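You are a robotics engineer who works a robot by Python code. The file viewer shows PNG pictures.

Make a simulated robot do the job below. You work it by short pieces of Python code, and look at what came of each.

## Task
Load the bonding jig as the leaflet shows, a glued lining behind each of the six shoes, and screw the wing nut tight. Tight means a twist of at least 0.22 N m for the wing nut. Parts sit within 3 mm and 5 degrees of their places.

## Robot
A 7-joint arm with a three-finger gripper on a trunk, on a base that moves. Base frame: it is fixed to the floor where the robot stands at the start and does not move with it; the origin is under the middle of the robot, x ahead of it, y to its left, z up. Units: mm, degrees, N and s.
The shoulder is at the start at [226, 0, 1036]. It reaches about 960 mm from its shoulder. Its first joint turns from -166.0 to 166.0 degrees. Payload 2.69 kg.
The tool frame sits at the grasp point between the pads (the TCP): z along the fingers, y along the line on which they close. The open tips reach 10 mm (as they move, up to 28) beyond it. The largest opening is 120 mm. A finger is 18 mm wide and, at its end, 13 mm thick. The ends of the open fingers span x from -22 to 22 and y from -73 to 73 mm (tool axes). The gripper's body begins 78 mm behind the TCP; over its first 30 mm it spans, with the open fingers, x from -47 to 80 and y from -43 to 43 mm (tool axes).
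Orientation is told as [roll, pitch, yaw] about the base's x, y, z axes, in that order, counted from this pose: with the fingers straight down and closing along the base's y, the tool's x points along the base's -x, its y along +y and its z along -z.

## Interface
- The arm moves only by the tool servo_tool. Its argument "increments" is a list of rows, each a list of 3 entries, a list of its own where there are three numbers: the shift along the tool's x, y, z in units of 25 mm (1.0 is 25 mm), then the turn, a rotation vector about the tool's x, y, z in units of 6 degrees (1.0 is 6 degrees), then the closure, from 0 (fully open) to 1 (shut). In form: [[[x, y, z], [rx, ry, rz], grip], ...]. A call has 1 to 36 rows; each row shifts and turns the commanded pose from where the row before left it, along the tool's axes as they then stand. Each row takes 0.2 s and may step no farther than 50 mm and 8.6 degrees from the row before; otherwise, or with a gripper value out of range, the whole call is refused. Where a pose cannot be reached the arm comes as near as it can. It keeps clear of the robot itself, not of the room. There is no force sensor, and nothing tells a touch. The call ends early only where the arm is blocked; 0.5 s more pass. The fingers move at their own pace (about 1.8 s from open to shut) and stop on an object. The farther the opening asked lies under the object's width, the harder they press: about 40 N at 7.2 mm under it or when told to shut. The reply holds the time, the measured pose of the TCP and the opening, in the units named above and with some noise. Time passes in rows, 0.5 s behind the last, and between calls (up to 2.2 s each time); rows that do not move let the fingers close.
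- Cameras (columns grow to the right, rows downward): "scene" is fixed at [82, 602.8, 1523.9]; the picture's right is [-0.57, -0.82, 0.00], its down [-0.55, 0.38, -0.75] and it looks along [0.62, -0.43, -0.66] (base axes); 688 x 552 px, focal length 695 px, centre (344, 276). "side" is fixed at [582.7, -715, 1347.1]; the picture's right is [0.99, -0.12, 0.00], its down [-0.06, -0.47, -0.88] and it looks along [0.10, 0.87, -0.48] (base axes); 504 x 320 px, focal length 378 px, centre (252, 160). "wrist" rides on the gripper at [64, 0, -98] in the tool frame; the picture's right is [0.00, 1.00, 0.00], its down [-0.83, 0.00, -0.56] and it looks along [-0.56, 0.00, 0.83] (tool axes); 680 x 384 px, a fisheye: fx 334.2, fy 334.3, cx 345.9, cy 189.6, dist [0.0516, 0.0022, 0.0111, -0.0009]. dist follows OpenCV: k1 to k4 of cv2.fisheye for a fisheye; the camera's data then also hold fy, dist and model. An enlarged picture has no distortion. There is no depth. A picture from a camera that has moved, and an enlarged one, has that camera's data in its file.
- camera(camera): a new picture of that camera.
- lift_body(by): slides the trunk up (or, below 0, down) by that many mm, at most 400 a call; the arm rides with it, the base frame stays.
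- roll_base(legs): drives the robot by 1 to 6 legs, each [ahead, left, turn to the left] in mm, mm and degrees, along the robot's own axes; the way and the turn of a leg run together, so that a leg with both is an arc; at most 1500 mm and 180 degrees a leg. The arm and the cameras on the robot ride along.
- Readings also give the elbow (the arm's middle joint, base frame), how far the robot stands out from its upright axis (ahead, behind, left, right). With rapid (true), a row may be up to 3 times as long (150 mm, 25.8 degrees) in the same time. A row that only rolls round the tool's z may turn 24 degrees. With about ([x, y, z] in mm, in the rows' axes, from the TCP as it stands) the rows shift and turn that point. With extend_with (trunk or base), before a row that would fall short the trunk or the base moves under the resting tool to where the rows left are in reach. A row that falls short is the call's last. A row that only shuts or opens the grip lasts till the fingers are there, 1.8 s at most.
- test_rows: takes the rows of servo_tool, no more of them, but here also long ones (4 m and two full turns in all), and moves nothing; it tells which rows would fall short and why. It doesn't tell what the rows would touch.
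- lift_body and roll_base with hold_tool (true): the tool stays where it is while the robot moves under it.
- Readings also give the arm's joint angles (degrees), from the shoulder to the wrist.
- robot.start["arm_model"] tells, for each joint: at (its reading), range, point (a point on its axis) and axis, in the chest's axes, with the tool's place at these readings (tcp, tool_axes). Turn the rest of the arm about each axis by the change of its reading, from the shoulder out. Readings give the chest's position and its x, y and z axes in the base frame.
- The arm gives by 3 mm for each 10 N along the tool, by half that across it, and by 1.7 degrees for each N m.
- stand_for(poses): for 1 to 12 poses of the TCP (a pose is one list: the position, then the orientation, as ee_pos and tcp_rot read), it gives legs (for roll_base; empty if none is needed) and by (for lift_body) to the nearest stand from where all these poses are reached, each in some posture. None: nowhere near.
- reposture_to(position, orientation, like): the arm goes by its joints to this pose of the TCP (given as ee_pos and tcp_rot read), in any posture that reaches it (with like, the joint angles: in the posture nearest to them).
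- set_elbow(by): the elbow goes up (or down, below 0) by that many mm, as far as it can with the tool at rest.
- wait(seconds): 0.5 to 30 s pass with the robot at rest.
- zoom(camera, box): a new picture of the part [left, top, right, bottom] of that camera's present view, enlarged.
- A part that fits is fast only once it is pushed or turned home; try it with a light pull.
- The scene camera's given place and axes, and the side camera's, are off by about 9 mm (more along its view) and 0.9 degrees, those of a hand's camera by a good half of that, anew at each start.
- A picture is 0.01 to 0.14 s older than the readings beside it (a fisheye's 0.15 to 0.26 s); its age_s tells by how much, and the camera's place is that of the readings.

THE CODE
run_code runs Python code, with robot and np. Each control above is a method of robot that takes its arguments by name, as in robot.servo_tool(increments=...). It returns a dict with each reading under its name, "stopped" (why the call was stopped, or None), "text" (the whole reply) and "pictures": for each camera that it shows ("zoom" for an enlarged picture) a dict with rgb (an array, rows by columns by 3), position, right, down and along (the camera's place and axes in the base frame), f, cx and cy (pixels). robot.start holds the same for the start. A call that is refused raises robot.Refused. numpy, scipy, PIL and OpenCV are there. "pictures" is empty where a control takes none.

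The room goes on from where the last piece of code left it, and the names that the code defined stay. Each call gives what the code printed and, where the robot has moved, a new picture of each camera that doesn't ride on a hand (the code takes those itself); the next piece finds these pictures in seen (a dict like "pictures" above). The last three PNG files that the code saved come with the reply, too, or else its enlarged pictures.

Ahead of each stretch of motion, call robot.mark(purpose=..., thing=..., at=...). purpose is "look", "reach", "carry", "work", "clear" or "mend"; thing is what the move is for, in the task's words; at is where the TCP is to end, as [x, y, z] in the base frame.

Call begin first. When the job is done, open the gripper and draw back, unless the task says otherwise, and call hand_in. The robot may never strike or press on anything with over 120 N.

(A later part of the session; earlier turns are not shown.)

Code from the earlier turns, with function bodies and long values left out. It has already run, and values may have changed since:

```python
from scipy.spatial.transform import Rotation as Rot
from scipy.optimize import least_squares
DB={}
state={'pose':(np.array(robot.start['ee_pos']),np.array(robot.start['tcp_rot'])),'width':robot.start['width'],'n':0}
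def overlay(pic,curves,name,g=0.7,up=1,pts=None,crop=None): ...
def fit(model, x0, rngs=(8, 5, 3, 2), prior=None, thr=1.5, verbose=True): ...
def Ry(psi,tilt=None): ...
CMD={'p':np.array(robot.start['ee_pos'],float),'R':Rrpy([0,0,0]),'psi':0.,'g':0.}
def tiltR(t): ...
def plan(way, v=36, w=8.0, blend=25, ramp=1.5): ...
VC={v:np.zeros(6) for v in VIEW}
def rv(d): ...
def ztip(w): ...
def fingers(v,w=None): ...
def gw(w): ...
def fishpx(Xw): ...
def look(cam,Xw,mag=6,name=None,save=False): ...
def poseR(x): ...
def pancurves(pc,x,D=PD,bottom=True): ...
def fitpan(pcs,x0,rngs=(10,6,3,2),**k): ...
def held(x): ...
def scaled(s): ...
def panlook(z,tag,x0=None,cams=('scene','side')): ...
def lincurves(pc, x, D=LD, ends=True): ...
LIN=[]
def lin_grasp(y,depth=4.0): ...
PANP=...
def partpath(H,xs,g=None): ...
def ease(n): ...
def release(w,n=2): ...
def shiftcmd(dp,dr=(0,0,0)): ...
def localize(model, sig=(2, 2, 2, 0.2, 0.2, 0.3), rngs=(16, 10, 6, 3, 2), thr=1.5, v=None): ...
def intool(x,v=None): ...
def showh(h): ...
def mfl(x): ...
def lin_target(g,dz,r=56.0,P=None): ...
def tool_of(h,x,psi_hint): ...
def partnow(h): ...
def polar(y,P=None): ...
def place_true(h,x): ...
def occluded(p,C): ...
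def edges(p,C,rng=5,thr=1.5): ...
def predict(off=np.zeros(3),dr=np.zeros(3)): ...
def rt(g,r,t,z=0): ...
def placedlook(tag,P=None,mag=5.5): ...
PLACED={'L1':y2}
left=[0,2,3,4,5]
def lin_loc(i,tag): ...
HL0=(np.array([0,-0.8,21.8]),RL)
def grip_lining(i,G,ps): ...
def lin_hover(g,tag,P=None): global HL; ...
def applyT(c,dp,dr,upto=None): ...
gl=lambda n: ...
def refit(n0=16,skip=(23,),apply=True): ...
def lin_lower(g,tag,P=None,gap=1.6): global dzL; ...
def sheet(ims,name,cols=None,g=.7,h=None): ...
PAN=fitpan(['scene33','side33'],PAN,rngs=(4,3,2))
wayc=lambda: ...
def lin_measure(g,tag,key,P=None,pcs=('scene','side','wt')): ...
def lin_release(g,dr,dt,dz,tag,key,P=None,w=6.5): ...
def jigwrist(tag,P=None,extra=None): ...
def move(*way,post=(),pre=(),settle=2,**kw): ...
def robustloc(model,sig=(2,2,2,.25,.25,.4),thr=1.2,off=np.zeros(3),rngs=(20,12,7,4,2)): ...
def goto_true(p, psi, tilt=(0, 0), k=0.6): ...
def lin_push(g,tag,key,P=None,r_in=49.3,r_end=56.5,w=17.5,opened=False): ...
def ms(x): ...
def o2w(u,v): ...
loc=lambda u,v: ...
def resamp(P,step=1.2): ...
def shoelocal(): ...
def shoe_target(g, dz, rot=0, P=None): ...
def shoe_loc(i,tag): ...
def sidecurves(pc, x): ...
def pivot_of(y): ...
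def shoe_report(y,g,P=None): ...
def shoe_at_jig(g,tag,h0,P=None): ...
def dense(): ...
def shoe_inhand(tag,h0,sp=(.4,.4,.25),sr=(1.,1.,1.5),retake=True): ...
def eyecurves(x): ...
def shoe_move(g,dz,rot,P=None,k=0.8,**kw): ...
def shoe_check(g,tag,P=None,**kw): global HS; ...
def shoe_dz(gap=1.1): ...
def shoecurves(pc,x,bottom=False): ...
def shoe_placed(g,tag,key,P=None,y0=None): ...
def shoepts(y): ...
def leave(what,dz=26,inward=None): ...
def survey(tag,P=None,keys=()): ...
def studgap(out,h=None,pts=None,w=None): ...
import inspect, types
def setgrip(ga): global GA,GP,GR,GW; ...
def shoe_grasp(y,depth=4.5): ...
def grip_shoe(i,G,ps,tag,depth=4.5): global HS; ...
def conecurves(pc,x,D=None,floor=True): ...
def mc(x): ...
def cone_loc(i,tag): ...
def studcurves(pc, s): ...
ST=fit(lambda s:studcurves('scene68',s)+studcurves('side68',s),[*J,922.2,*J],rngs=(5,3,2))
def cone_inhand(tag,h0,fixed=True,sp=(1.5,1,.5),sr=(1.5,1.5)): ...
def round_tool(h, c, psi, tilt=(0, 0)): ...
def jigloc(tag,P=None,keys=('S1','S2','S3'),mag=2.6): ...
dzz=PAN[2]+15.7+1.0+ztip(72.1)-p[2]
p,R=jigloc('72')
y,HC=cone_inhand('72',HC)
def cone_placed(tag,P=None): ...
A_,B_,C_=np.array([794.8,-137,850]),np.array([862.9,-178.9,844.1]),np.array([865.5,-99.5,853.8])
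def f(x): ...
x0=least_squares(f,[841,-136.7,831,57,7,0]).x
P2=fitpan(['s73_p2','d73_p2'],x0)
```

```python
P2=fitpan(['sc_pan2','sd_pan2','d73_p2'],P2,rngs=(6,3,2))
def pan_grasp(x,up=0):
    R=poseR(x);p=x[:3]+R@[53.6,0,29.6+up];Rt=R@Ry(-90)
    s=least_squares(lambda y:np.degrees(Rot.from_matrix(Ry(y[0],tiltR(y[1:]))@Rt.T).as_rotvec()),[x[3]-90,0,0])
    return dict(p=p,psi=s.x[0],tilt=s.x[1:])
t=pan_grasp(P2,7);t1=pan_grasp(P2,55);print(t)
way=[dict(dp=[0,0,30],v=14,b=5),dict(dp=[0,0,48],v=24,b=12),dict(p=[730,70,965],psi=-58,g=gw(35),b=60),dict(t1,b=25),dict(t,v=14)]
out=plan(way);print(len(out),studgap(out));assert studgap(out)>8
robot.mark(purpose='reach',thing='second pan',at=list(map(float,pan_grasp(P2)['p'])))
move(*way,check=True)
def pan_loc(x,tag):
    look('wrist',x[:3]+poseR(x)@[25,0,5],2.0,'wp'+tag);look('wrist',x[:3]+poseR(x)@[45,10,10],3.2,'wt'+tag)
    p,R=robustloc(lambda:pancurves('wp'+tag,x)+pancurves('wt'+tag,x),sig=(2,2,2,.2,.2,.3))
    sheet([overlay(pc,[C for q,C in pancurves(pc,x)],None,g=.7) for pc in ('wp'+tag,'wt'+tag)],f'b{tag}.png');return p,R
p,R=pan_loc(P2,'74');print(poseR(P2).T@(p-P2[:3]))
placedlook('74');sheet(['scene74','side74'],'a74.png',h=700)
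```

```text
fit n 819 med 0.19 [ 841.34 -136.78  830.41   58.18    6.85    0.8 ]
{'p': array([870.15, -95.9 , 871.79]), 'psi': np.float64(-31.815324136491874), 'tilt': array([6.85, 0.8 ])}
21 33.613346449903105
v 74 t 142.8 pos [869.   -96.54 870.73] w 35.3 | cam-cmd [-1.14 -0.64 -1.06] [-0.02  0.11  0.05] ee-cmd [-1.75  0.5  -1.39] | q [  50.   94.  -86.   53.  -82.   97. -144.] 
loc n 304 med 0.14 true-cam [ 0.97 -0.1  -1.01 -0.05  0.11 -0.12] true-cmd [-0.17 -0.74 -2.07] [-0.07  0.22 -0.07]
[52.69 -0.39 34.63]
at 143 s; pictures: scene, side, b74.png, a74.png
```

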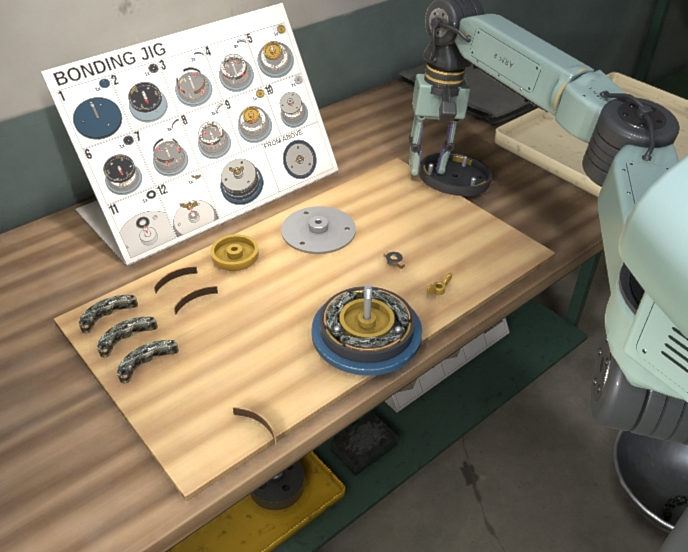

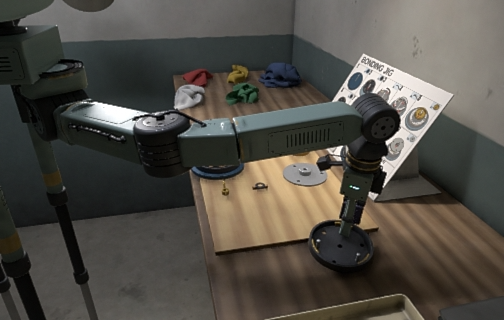

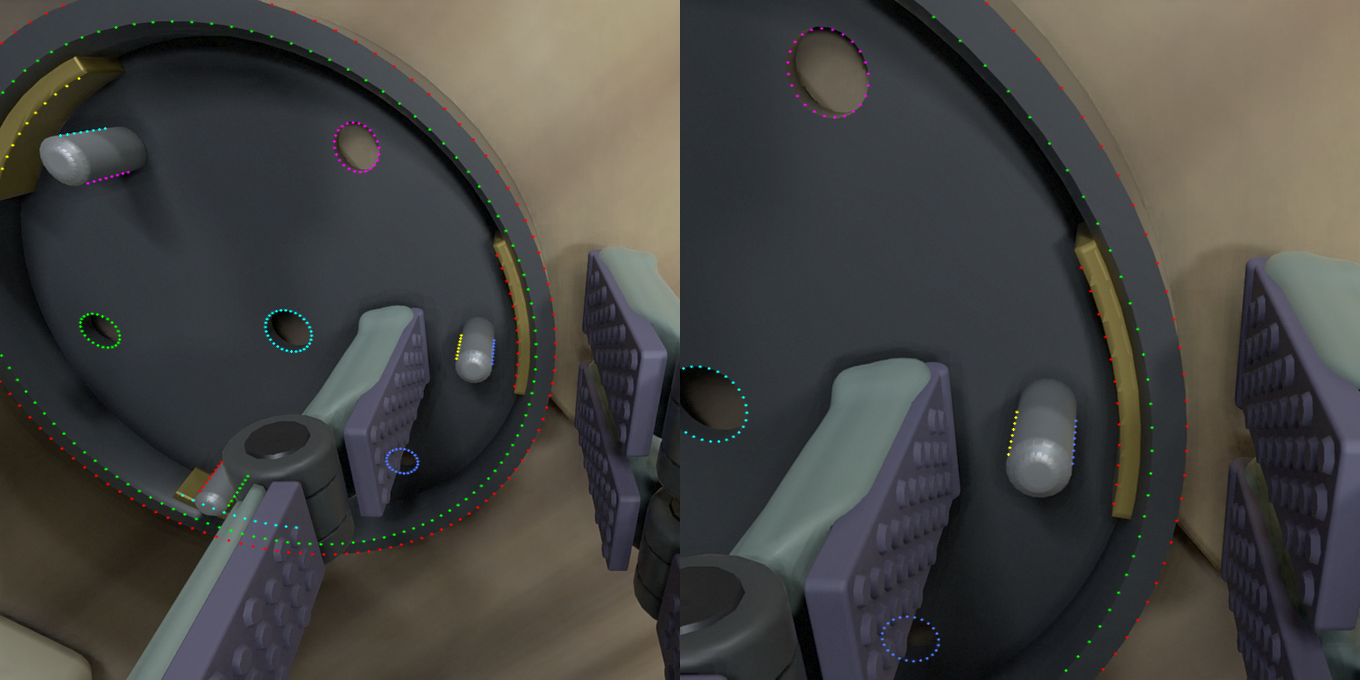

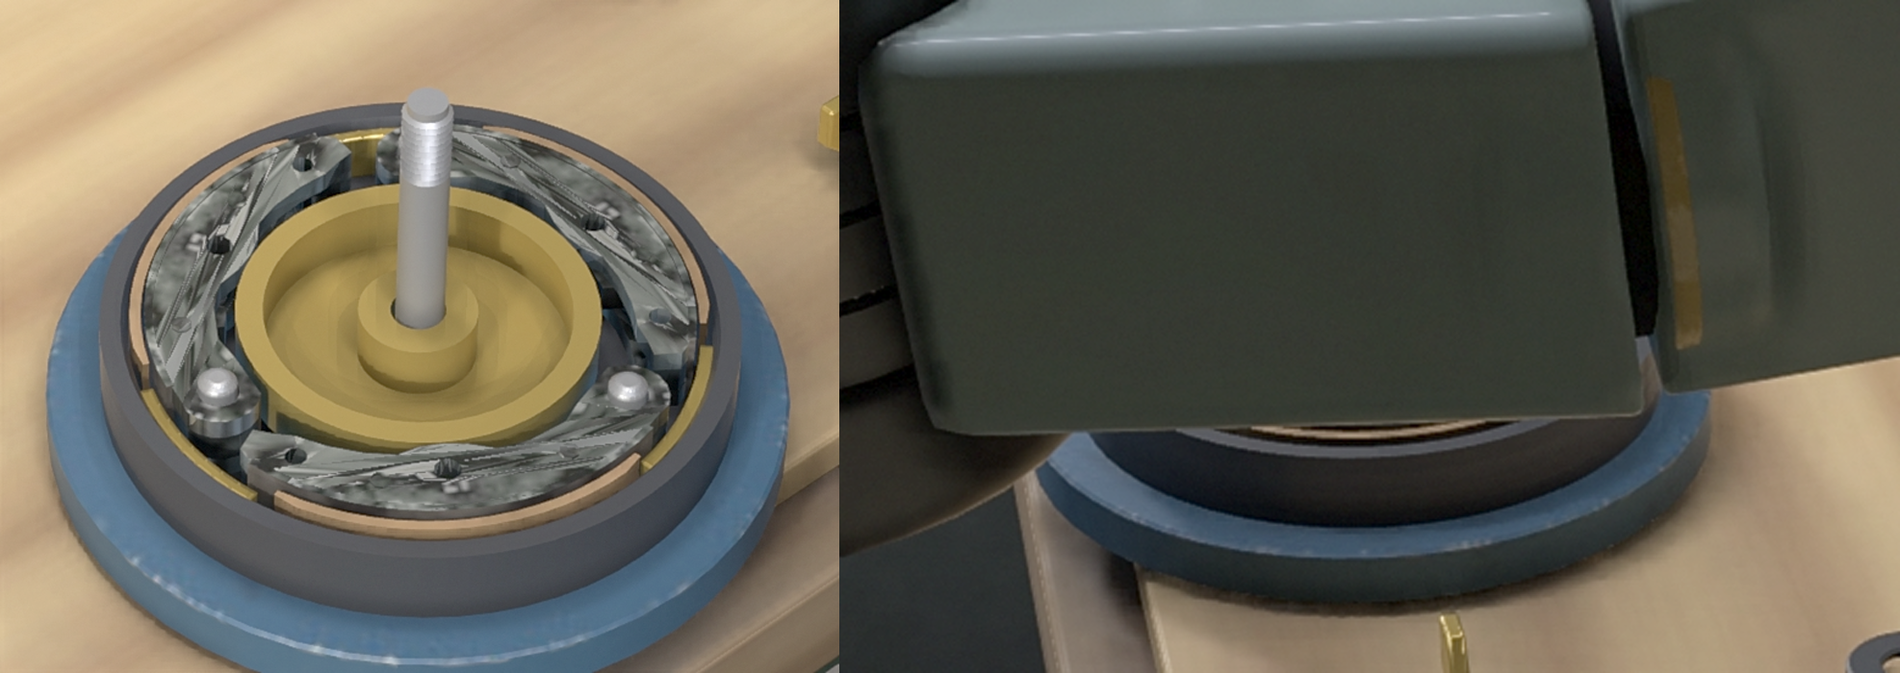

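```python
t=pan_grasp(P2,0);move(goto_true(t['p'],t['psi'],t['tilt'],k=0.85),v=4)
p,R=pan_loc(P2,'75');q=poseR(P2).T@(p-P2[:3]);print(q)
assert 28.6<q[2]<31 and abs(q[0]-53.6)<1.5 and abs(q[1])<2
move(pre=[gw(10)]*2);print(state['width']);assert 19<state['width']<23
VC[state['n']]=VC[75].copy()
def pan_inhand(tag,h0,cams=(),sp=(.7,.7,.5),sr=(1.5,1.5,1.5)):
    y=partnow(h0);v=state['n'];pcs=['wp'+tag,'wt'+tag]
    look('wrist',y[:3]+poseR(y)@[25,0,5],2.0,'wp'+tag);look('wrist',y[:3]+poseR(y)@[45,10,10],3.2,'wt'+tag)
    for c in cams: look(c,y[:3]-[0,0,5],5.5,c+tag);pcs.append(c+tag)
    gp=np.array([53.6,0,8])
    def pri(y_):
        h=intool(y_,v);return np.r_[(h[0]+h[1]@gp-h0[0]-h0[1]@gp)/sp,np.degrees(Rot.from_matrix(h[1]@h0[1].T).as_rotvec())/sr]
    mdl=lambda y:sum([pancurves(pc,y) for pc in pcs],[]);best=None
    for rg in ((16,10,6,3,2),(6,3,2)):
        y2=fit(mdl,y,rngs=rg,thr=1.2,prior=pri,verbose=False);sc=sum(len(edges(DB[pc],C,1.5,1.2)[0]) for pc,C in mdl(y2))
        if best is None or sc>best[0]: best=(sc,y2)
    y2=best[1];h=intool(y2,v);print('score',best[0],'in tool',h[0],'turn in hand',np.degrees(Rot.from_matrix(h[1]@h0[1].T).as_rotvec()))
    sheet([overlay(pc,[C for q,C in pancurves(pc,y2)],None,g=.7) for pc in pcs[:2]],f'b{tag}.png');return y2,h
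y,HP=pan_inhand('76',intool(P2));print(y-P2)
```

```text
v 75 t 143.9 pos [869.47 -95.32 866.22] w 35.3 | cam-cmd [-0.73 -0.88 -0.38] [-0.2   0.24 -0.08] ee-cmd [-0.6  -0.66 -0.1 ] | q [  50.   94.  -86.   53.  -83.   96. -144.] 
loc n 311 med 0.15 true-cam [ 1.17 -0.41 -0.8   0.03  0.11 -0.09] true-cmd [ 0.44 -1.28 -1.17] [-0.17  0.35 -0.17]
[53.41 -0.8  30.27]
v 76 t 145.1 pos [869.18 -96.01 867.24] w 21.2 | cam-cmd [-1.02 -1.57  0.65] [ 0.3   0.01 -0.06] ee-cmd [-0.8  -0.96  0.  ] | q [  50.   94.  -86.   54.  -82.   96. -144.] 
21.2
score 246 in tool [  0.73 -53.26  29.71] turn in hand [-0.04  0.08  0.06]
[-0.17 -0.38  1.28 -0.06  0.07  0.05]
at 145 s; pictures: scene, side, b75.png, b76.png
```

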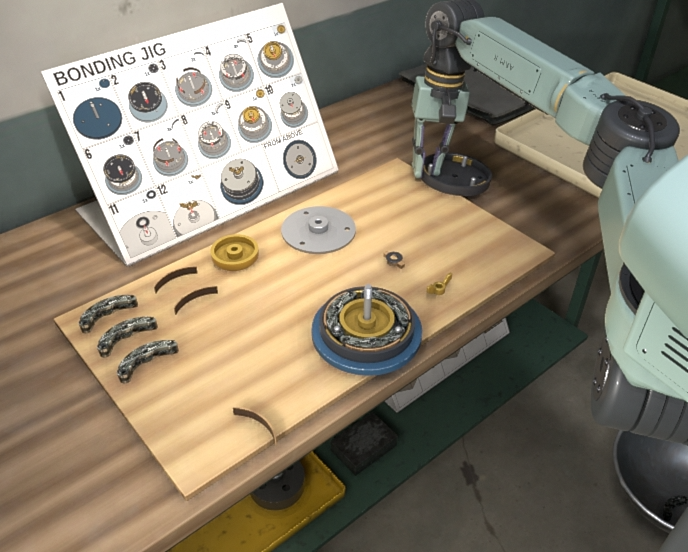

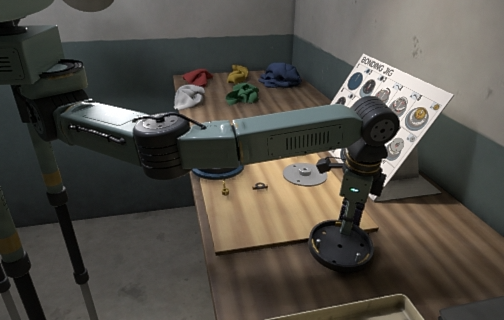

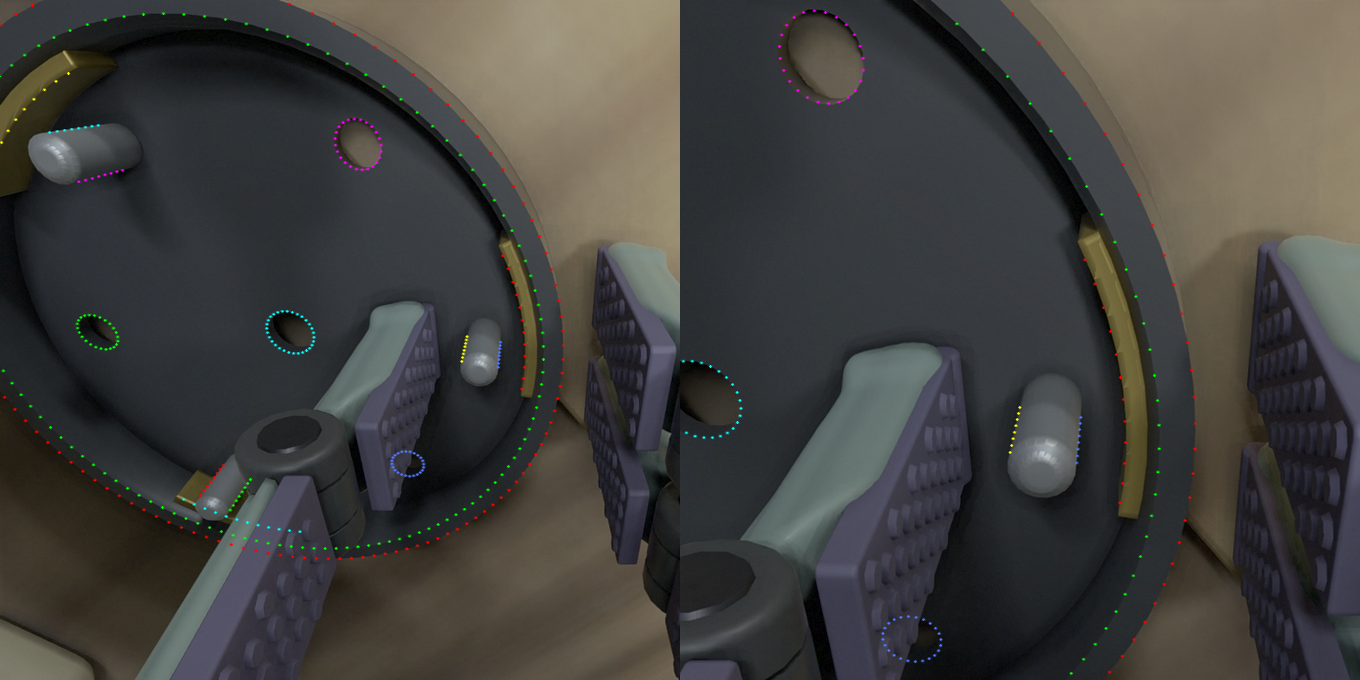

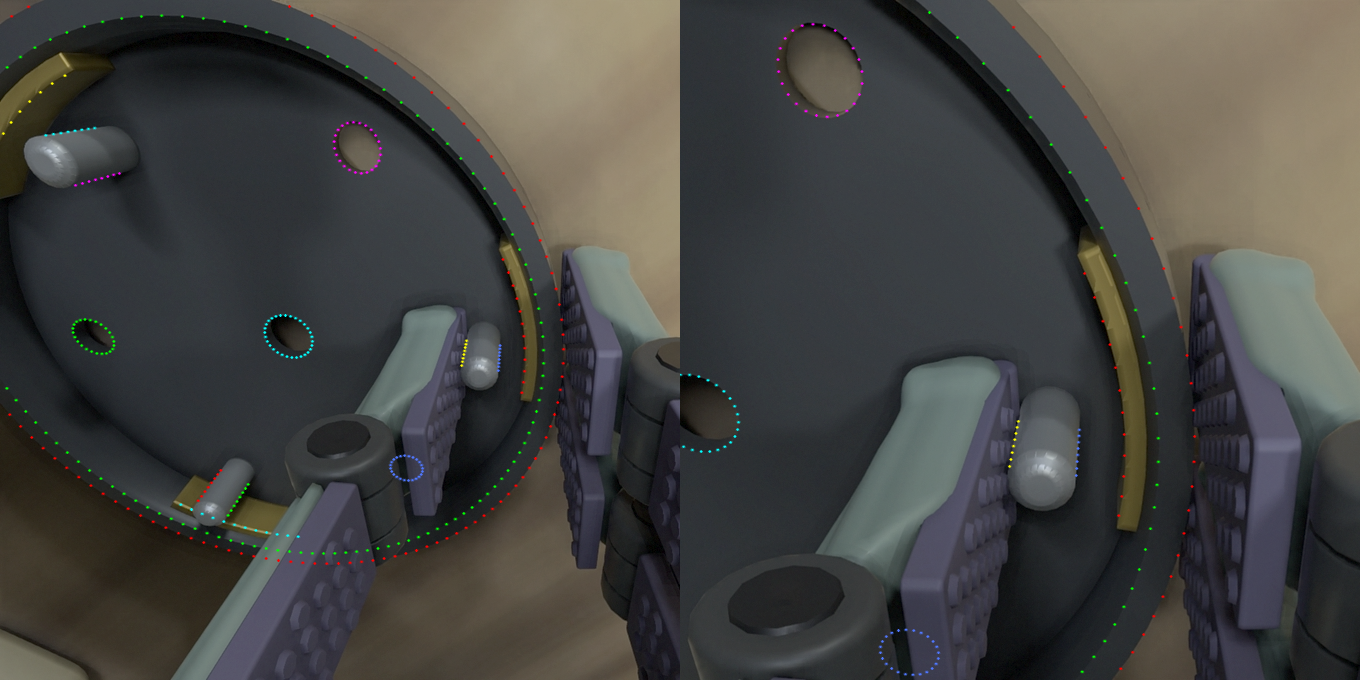

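```python
dr=rv([-0.8,0,0]);gpt=HP[0]+HP[1]@[53.6,0,8];HP=(gpt+dr@(HP[0]-gpt),dr@HP[1])
YAW2=PAN[3]+60
t=tool_of(HP,np.r_[ST[:2],ST[2]+4+4.5,YAW2,0,0],YAW2-90);print(t)
way=[dict(dp=[0,-2,35],v=12,b=20),dict(p=[790,30,965],psi=-45,tilt=(2,0),b=50),dict(p=t['p']+[14,-22,10],psi=t['psi']+1,tilt=t['tilt'],b=20),dict(p=t['p'],psi=t['psi'],v=8)]
out=plan(way,v=30,ramp=2.5);print(np.array([k for k,_ in out]).round(0))
robot.mark(purpose='carry',thing='second pan',at=list(map(float,t['p']-[0,0,60.5])))
move(*way,check=True,v=30,ramp=2.5,settle=3)
y,HP=pan_inhand('77',HP)
H=held(y)
x=panlook(931,'77',x0=y);print(y,x[:3]-ST[:3])
```

```text
{'p': array([654.17, 244.64, 960.82]), 'psi': np.float64(-64.37535098919773), 'tilt': array([-0.14,  0.45])}
[[870. -95. 869. -32.   7.   1.]
 [870. -95. 876. -32.   7.   1.]
 [870. -95. 888. -32.   7.   1.]
 [868. -92. 899. -32.   7.   1.]
 [854. -71. 914. -34.   6.   1.]
 [840. -48. 926. -37.   5.   0.]
 [825. -25. 937. -39.   4.   0.]
 [810.  -2. 949. -42.   3.   0.]
 [795.  22. 958. -44.   2.   0.]
 [780.  46. 964. -47.   2.   0.]
 [764.  71. 966. -49.   2.   0.]
 [748.  96. 967. -51.   1.   0.]
 [732. 121. 968. -54.   1.   0.]
 [716. 146. 969. -56.   1.   0.]
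 [700. 172. 969. -59.   0.   0.]
 [685. 197. 970. -61.   0.   0.]
 [669. 221. 969. -63.  -0.   0.]
 [665. 228. 968. -64.  -0.   0.]
 [661. 234. 966. -64.  -0.   0.]
 [657. 240. 963. -64.  -0.   0.]
 [655. 243. 961. -64.  -0.   0.]
 [654. 245. 961. -64.  -0.   0.]]
v 77 t 150.2 pos [655.39 245.25 960.74] w 21.2 | cam-cmd [ 1.22  0.61 -0.08] [-0.26 -0.11  0.28] ee-cmd [ 0.93 -0.04 -0.82] | q [ 48. 108. -76. 116. -67.  95. -44.] 
score 250 in tool [  1.08 -53.17  30.86] turn in hand [-0.22  0.07  0.23]
fit n 481 med 0.18 [606.14 222.28 930.37  25.6   -0.03  -0.4    1.  ]
[606.91 222.79 930.31  25.69  -0.1   -0.28] [0.44 0.04 8.08]
at 150 s; pictures: scene, side, b77.png, o1.png
```

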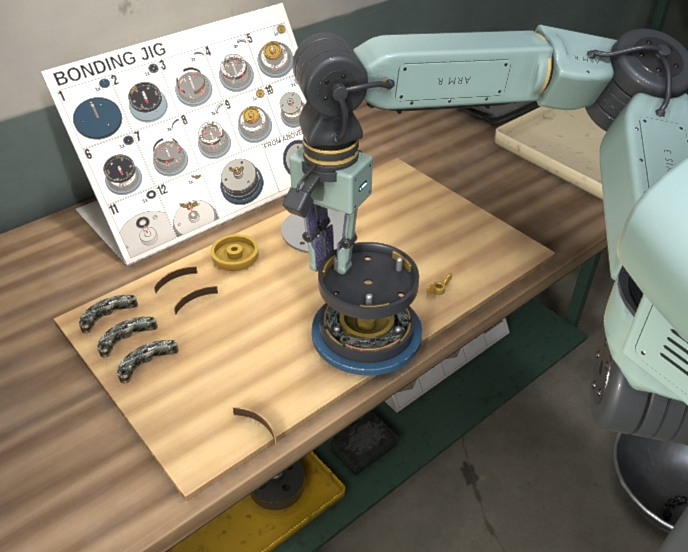

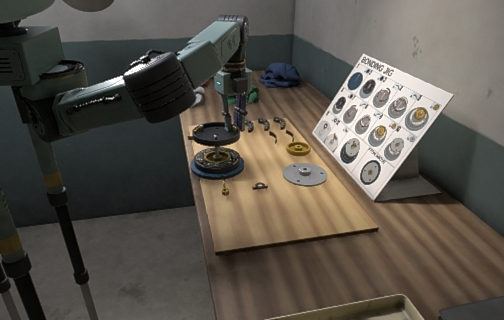

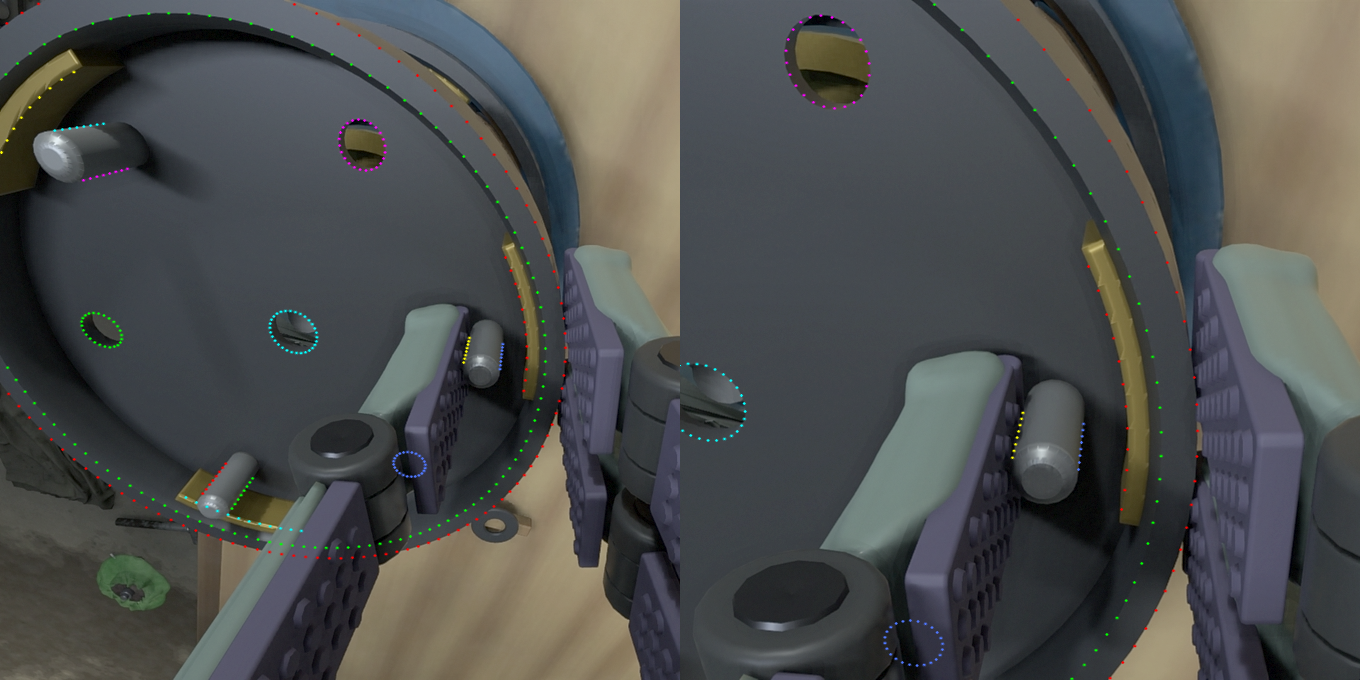

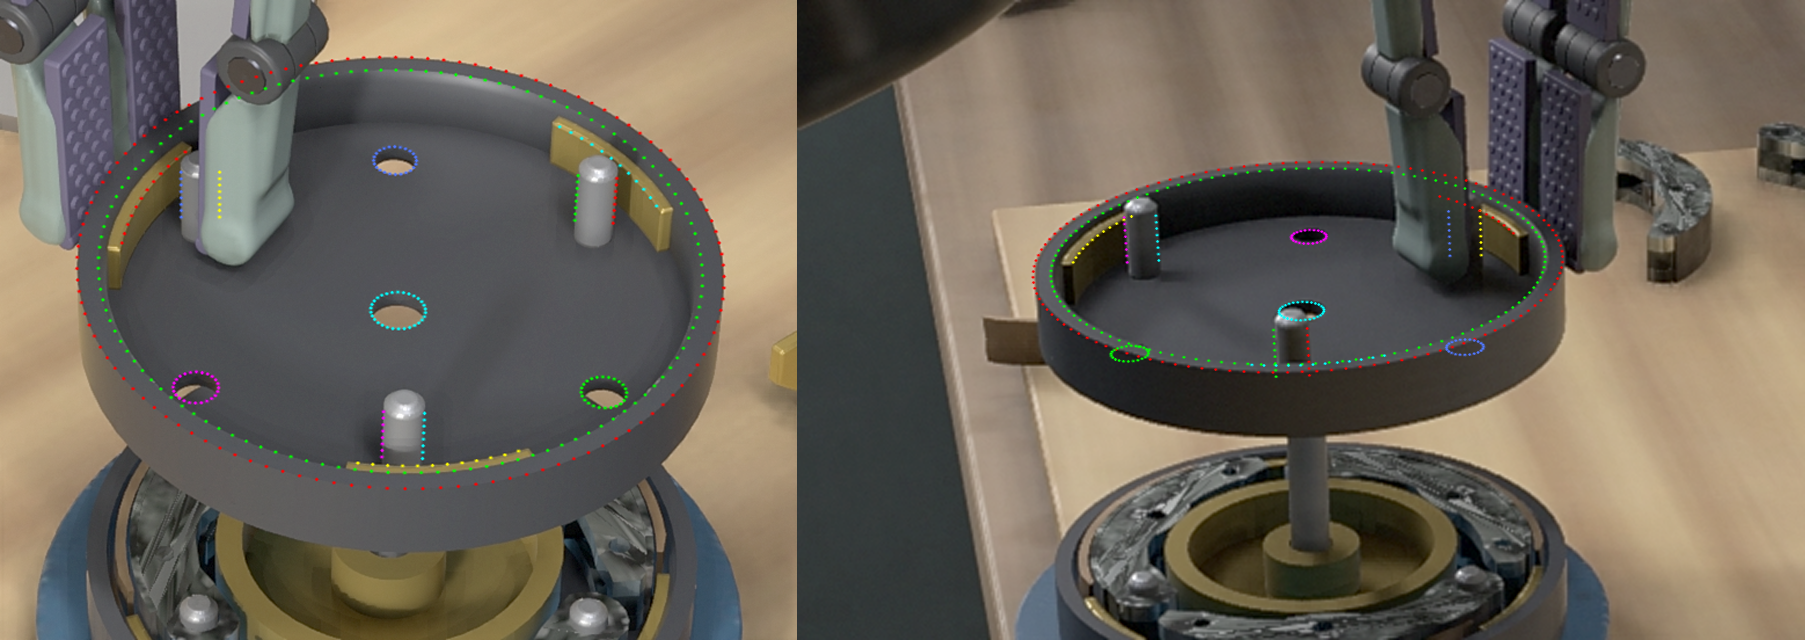

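```python
move(dict(dp=[-0.4,0,-1.5],v=1.5,b=.3),dict(dp=[0,0,-13],v=2.5))
x=panlook(917,'78',x0=x[:6]+[-.4,0,-14.5,0,0,0]);print(x[:3]-ST[:3])
```

```text
v 78 t 152.3 pos [656.47 244.61 946.09] w 21.2 | cam-cmd [ 2.7  -0.03 -0.23] [-0.29 -0.16  0.29] ee-cmd [ 1.23 -0.44 -1.42] | q [ 48. 108. -77. 117. -69.  94. -44.] 
fit n 476 med 0.19 [606.05 221.8  916.16  25.57  -0.03  -0.41   1.  ]
[ 0.36 -0.45 -6.13]
at 152 s; pictures: scene, side, o1.png
```

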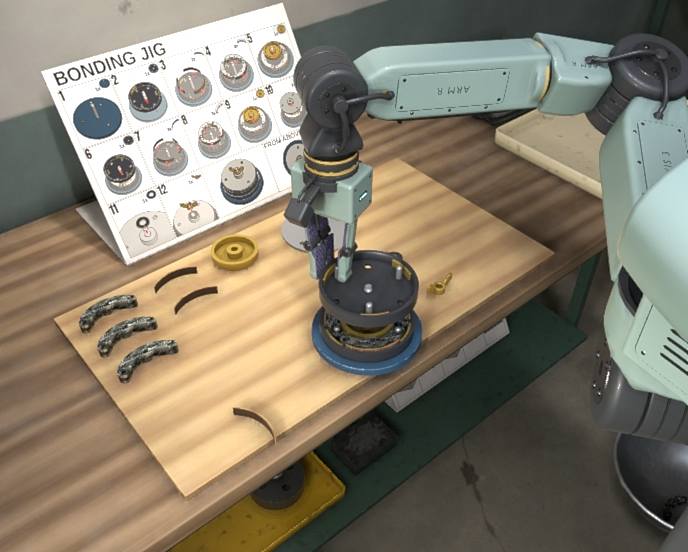

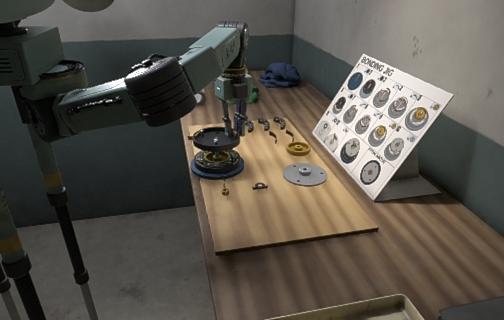

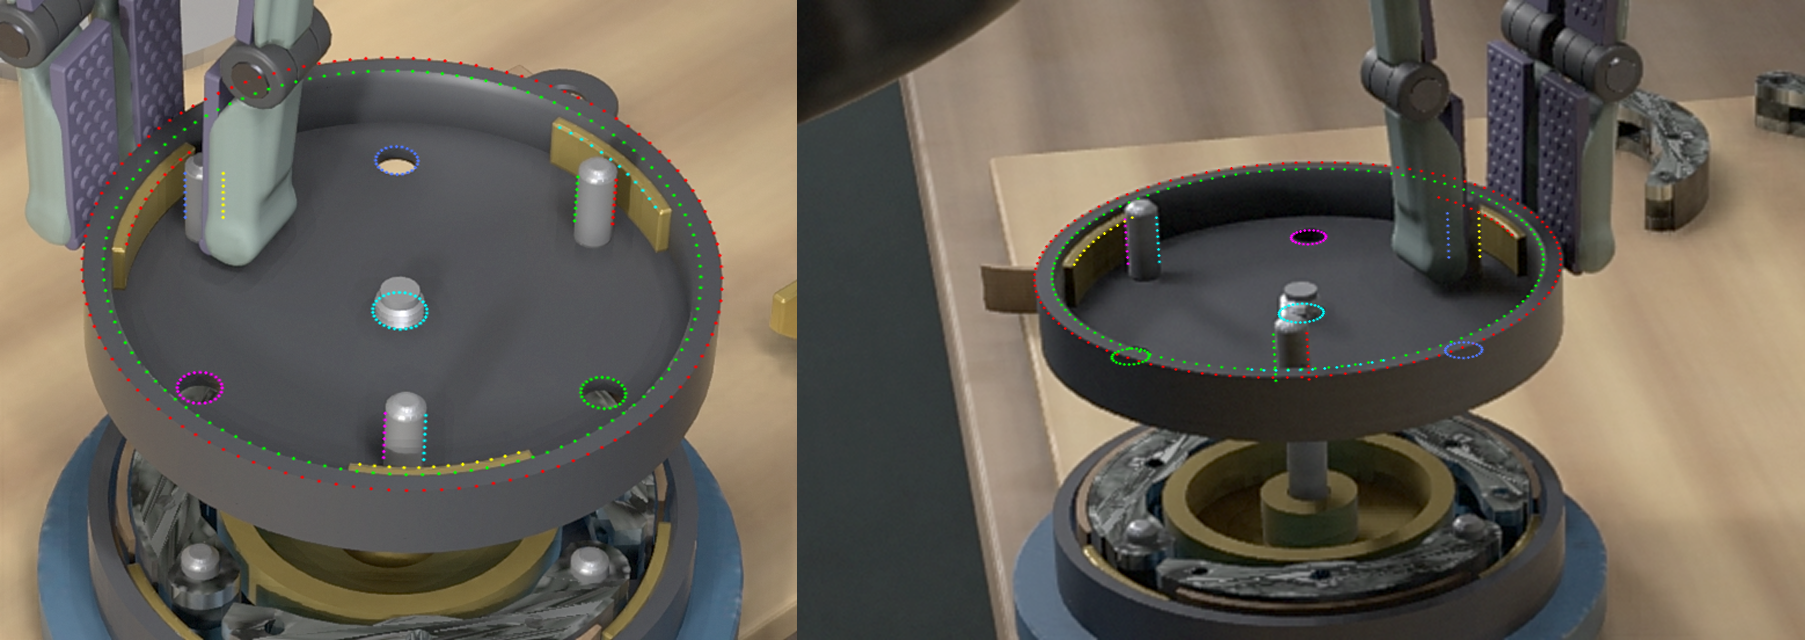

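```python
H=held(x[:6])
t=tool_of(H,np.r_[PAN[:2],875.5,YAW2,0,-0.1],CMD['psi']);print(t,CMD['p'])
move(dict(t,v=7))
x=panlook(873,'79',x0=np.r_[PAN[:2],875.5,YAW2,0,0]);print(x[:6]-np.r_[PAN[:3],YAW2,0,0])
```

```text
{'p': array([653.77, 245.03, 905.41]), 'psi': np.float64(-64.30919426168157), 'tilt': array([-0.11,  0.77])} [653.77 244.64 946.32]
v 79 t 154.4 pos [654.96 244.05 904.5 ] w 21.2 | cam-cmd [ 1.19 -0.98 -0.9 ] [-0.18 -0.16  0.26] ee-cmd [ 0.83 -1.13 -1.11] | q [ 47. 105. -82. 119. -73.  90. -43.] 
fit n 493 med 0.2 [606.04 222.29 874.66  25.56   0.     0.03   1.  ]
[ 0.12  0.14 24.37 -0.07  0.    0.03]
at 154 s; pictures: scene, side, o1.png
```

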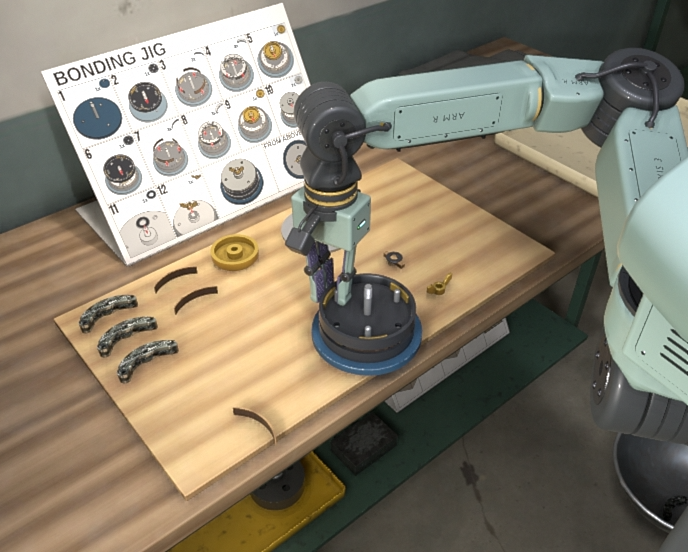

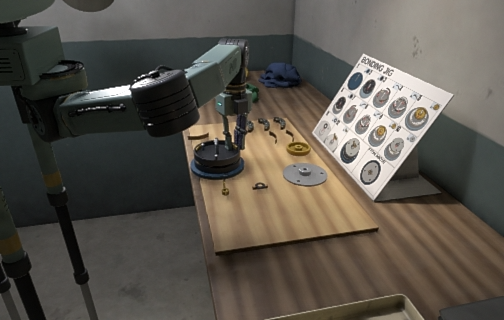

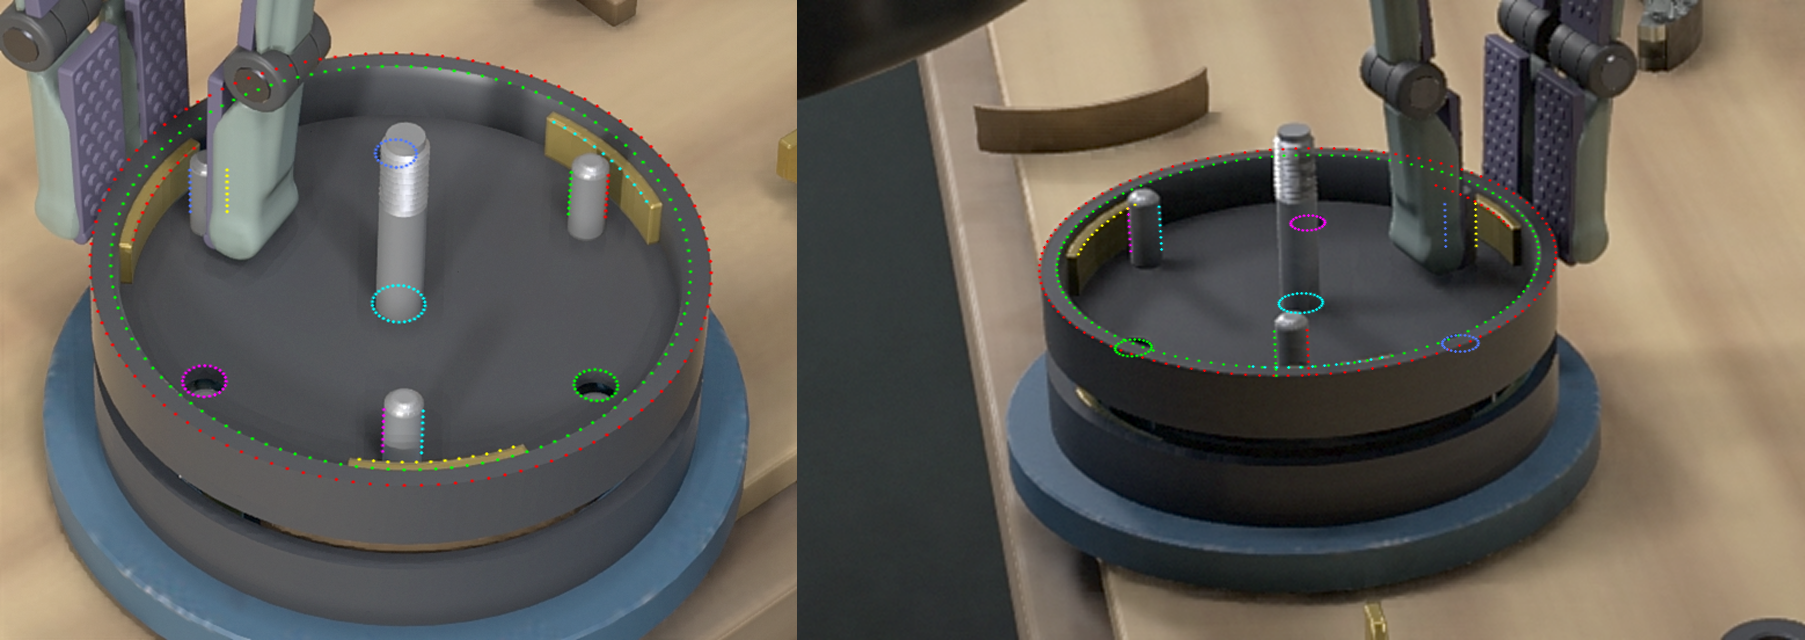

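```python
move(dict(dp=[0,0,-4.9],v=1.6))
x=panlook(873,'80',x0=np.r_[PAN[:2],870.3,YAW2,0,0]);print(x[:6]-np.r_[PAN[:3],YAW2,0,0])
```

```text
v 80 t 155.9 pos [654.47 244.93 900.15] w 21.2 | cam-cmd [ 0.7  -0.11 -0.36] [-0.27 -0.07  0.31] ee-cmd [0.93 0.27 0.19] | q [ 47. 104. -82. 119. -73.  90. -43.] 
fit n 475 med 0.2 [605.51 222.39 870.37  25.58   0.12   0.02   1.  ]
[-0.41  0.24 20.09 -0.05  0.12  0.02]
at 156 s; pictures: scene, side, o1.png
```

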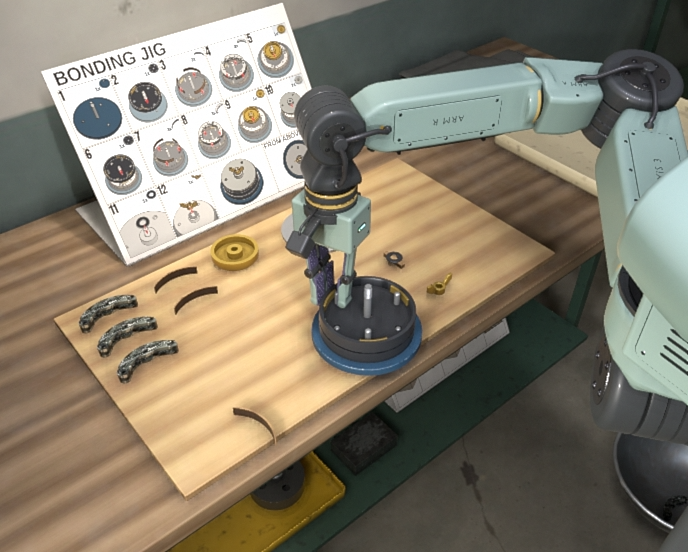

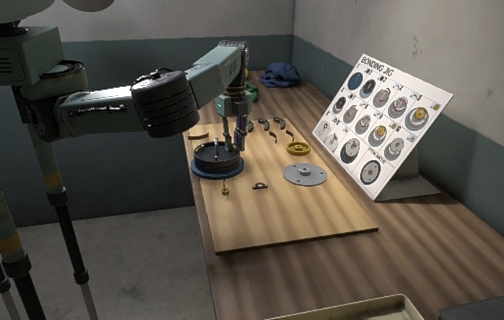

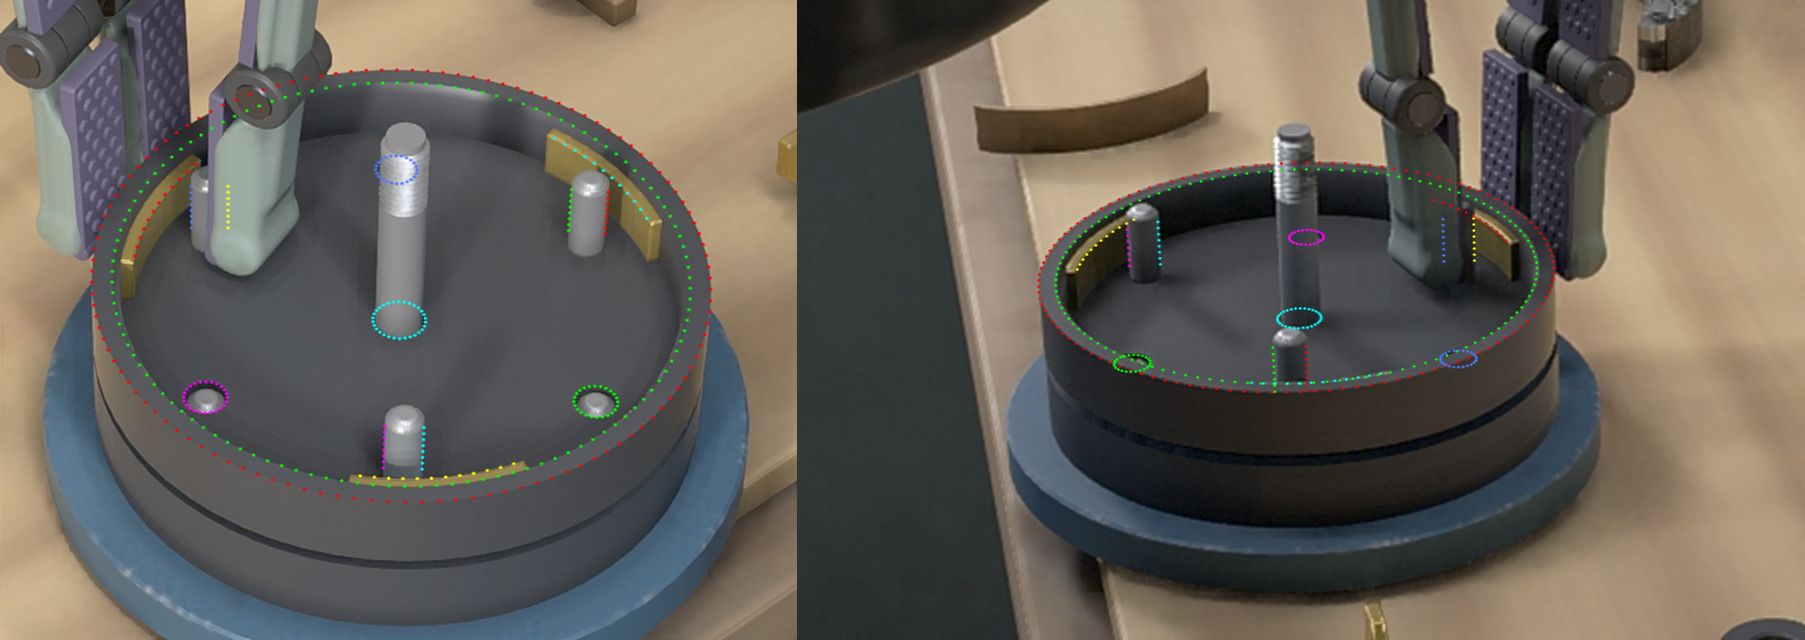

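```python
robot.mark(purpose='clear',thing='second pan',at=list(map(float,CMD['p'])))
release(30)
x=panlook(873,'81',x0=np.r_[PAN[:2],870.3,YAW2,0,0]);print(x[:6]-np.r_[PAN[:3],YAW2,0,0])
PAN1=PAN.copy();PAN2=fitpan(['scene81','side81'],x[:6],rngs=(3,2))
print(LIN,left,HL0)
```

```text
v 81 t 156.7 pos [654.38 244.94 900.14] w 29.7 | cam-cmd [ 0.61 -0.09 -0.36] [-0.26 -0.08  0.3 ] ee-cmd [0.93 0.27 0.19] | q [ 47. 104. -82. 119. -73.  90. -43.] 
fit n 492 med 0.22 [605.52 222.39 870.29  25.57   0.12   0.05   1.  ]
[-0.4   0.24 20.   -0.07  0.12  0.05]
fit n 459 med 0.28 [605.57 222.35 870.27  25.57   0.11   0.13]
[array([554.82, 413.83, 847.15, -72.53,   0.  ,   0.  ]), array([629.33, 405.85, 847.15, -29.85,   0.  ,   0.  ]), array([687.14, 378.6 , 847.06,   6.18,   0.  ,   0.  ]), array([743.98, 384.84, 847.04,   6.2 ,   0.  ,   0.  ]), array([800.84, 391.13, 846.99,   6.22,   0.  ,   0.  ]), array([857.68, 397.29, 846.98,   6.13,   0.  ,   0.  ])] [0, 4, 5] (array([ 0. , -0.8, 21.8]), array([[-0.,  1.,  0.],
       [ 1.,  0.,  0.],
       [ 0.,  0., -1.]]))
at 157 s; pictures: scene, side, o1.png
```

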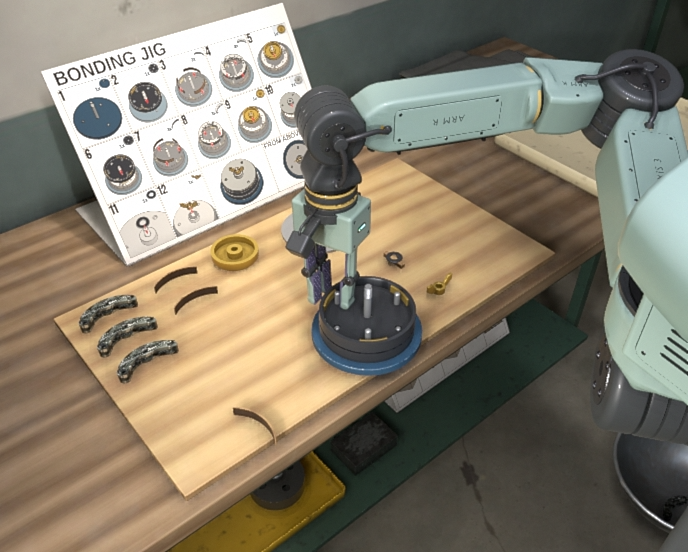

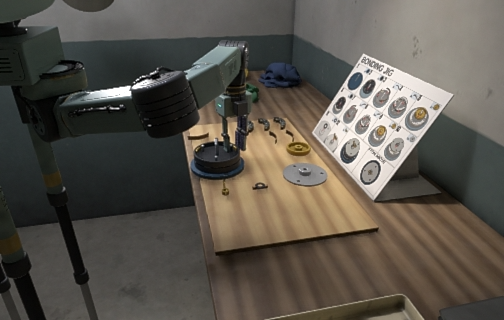

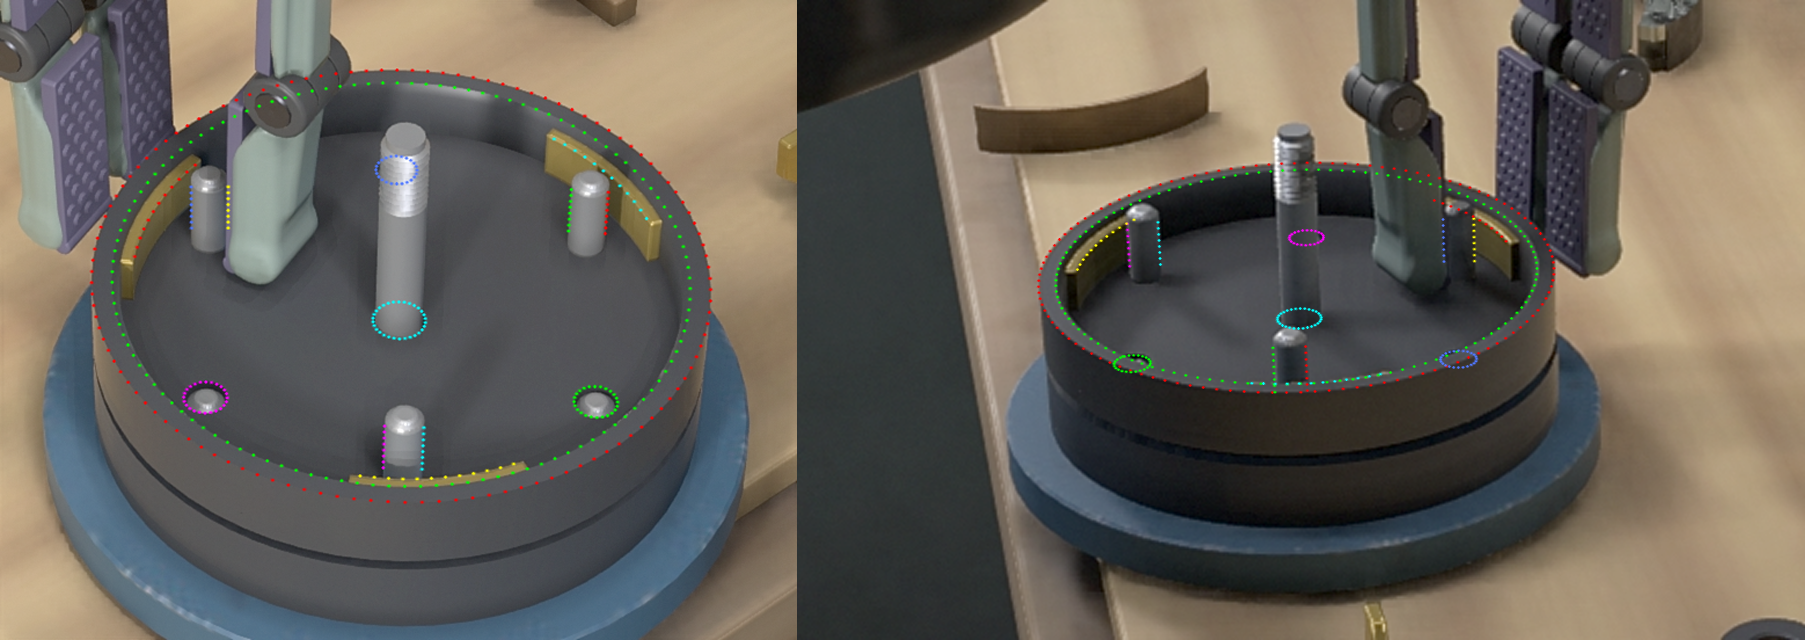

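```python
PAN=np.r_[605.6,222.35,870.28,25.57,0.1,0.1]
def lin_loc(i,tag):
    pcs=[]
    for j in left:
        u,v=fishpx(LIN[j][:3])
        if 40<u<640 and 20<v<360 and (j==i or np.linalg.norm(LIN[j][:2]-LIN[i][:2])<130):
            look('wrist',LIN[j][:3]-[0,0,3],2.9 if j==i else 4,f'w{tag}_{j}');pcs.append((f'w{tag}_{j}',j))
    p,R=robustloc(lambda:sum([lincurves(pc,LIN[j]) for pc,j in pcs],[]),sig=(2,2,2,.1,.1,.3),thr=1.5)
    sheet([overlay(pc,[C for q,C in lincurves(pc,LIN[j])]+(fingers(state['n'],state['width']) if j==i else []),None) for pc,j in pcs],f'b{tag}.png',h=600)
    return p,R
G,ps=lin_grasp(LIN[4],3.5);print(G,ps)
way=[dict(dp=[0,0,30],v=12,b=8),dict(p=[720,305,935],psi=-74,g=gw(14),b=30),dict(p=G+[-8,-8,42],psi=ps,tilt=(0,0),b=22),dict(p=G+[0,0,9],v=16)]
out=plan(way);print(len(out),studgap(out));assert studgap(out)>5
robot.mark(purpose='reach',thing='fourth lining',at=list(map(float,G)))
move(*way,check=True)
p,R=lin_loc(4,'82');print(p-G)
placedlook('82');x=fitpan(['scene82','side82'],PAN,rngs=(3,2))
```

```text
[801.54 391.21 869.44] -83.78467468571127
12 18.691614378574283
v 82 t 159.6 pos [802.32 391.63 878.13] w 13.9 | cam-cmd [ 0.78  0.42 -0.31] [-0.04  0.09  0.12] ee-cmd [ 0.86 -0.81 -1.34] | q [ 15. 103. -94.  78. -77.  89. -34.] 
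loc n 159 med 0.13 true-cam [-0.26 -0.41 -0.19 -0.    0.04 -0.09] true-cmd [ 0.52  0.02 -0.5 ] [-0.04  0.13  0.03]
[0.52 0.02 8.5 ]
fit n 508 med 0.31 [605.58 222.39 870.24  25.66   0.2    0.13]
at 160 s; pictures: scene, side, b82.png
```

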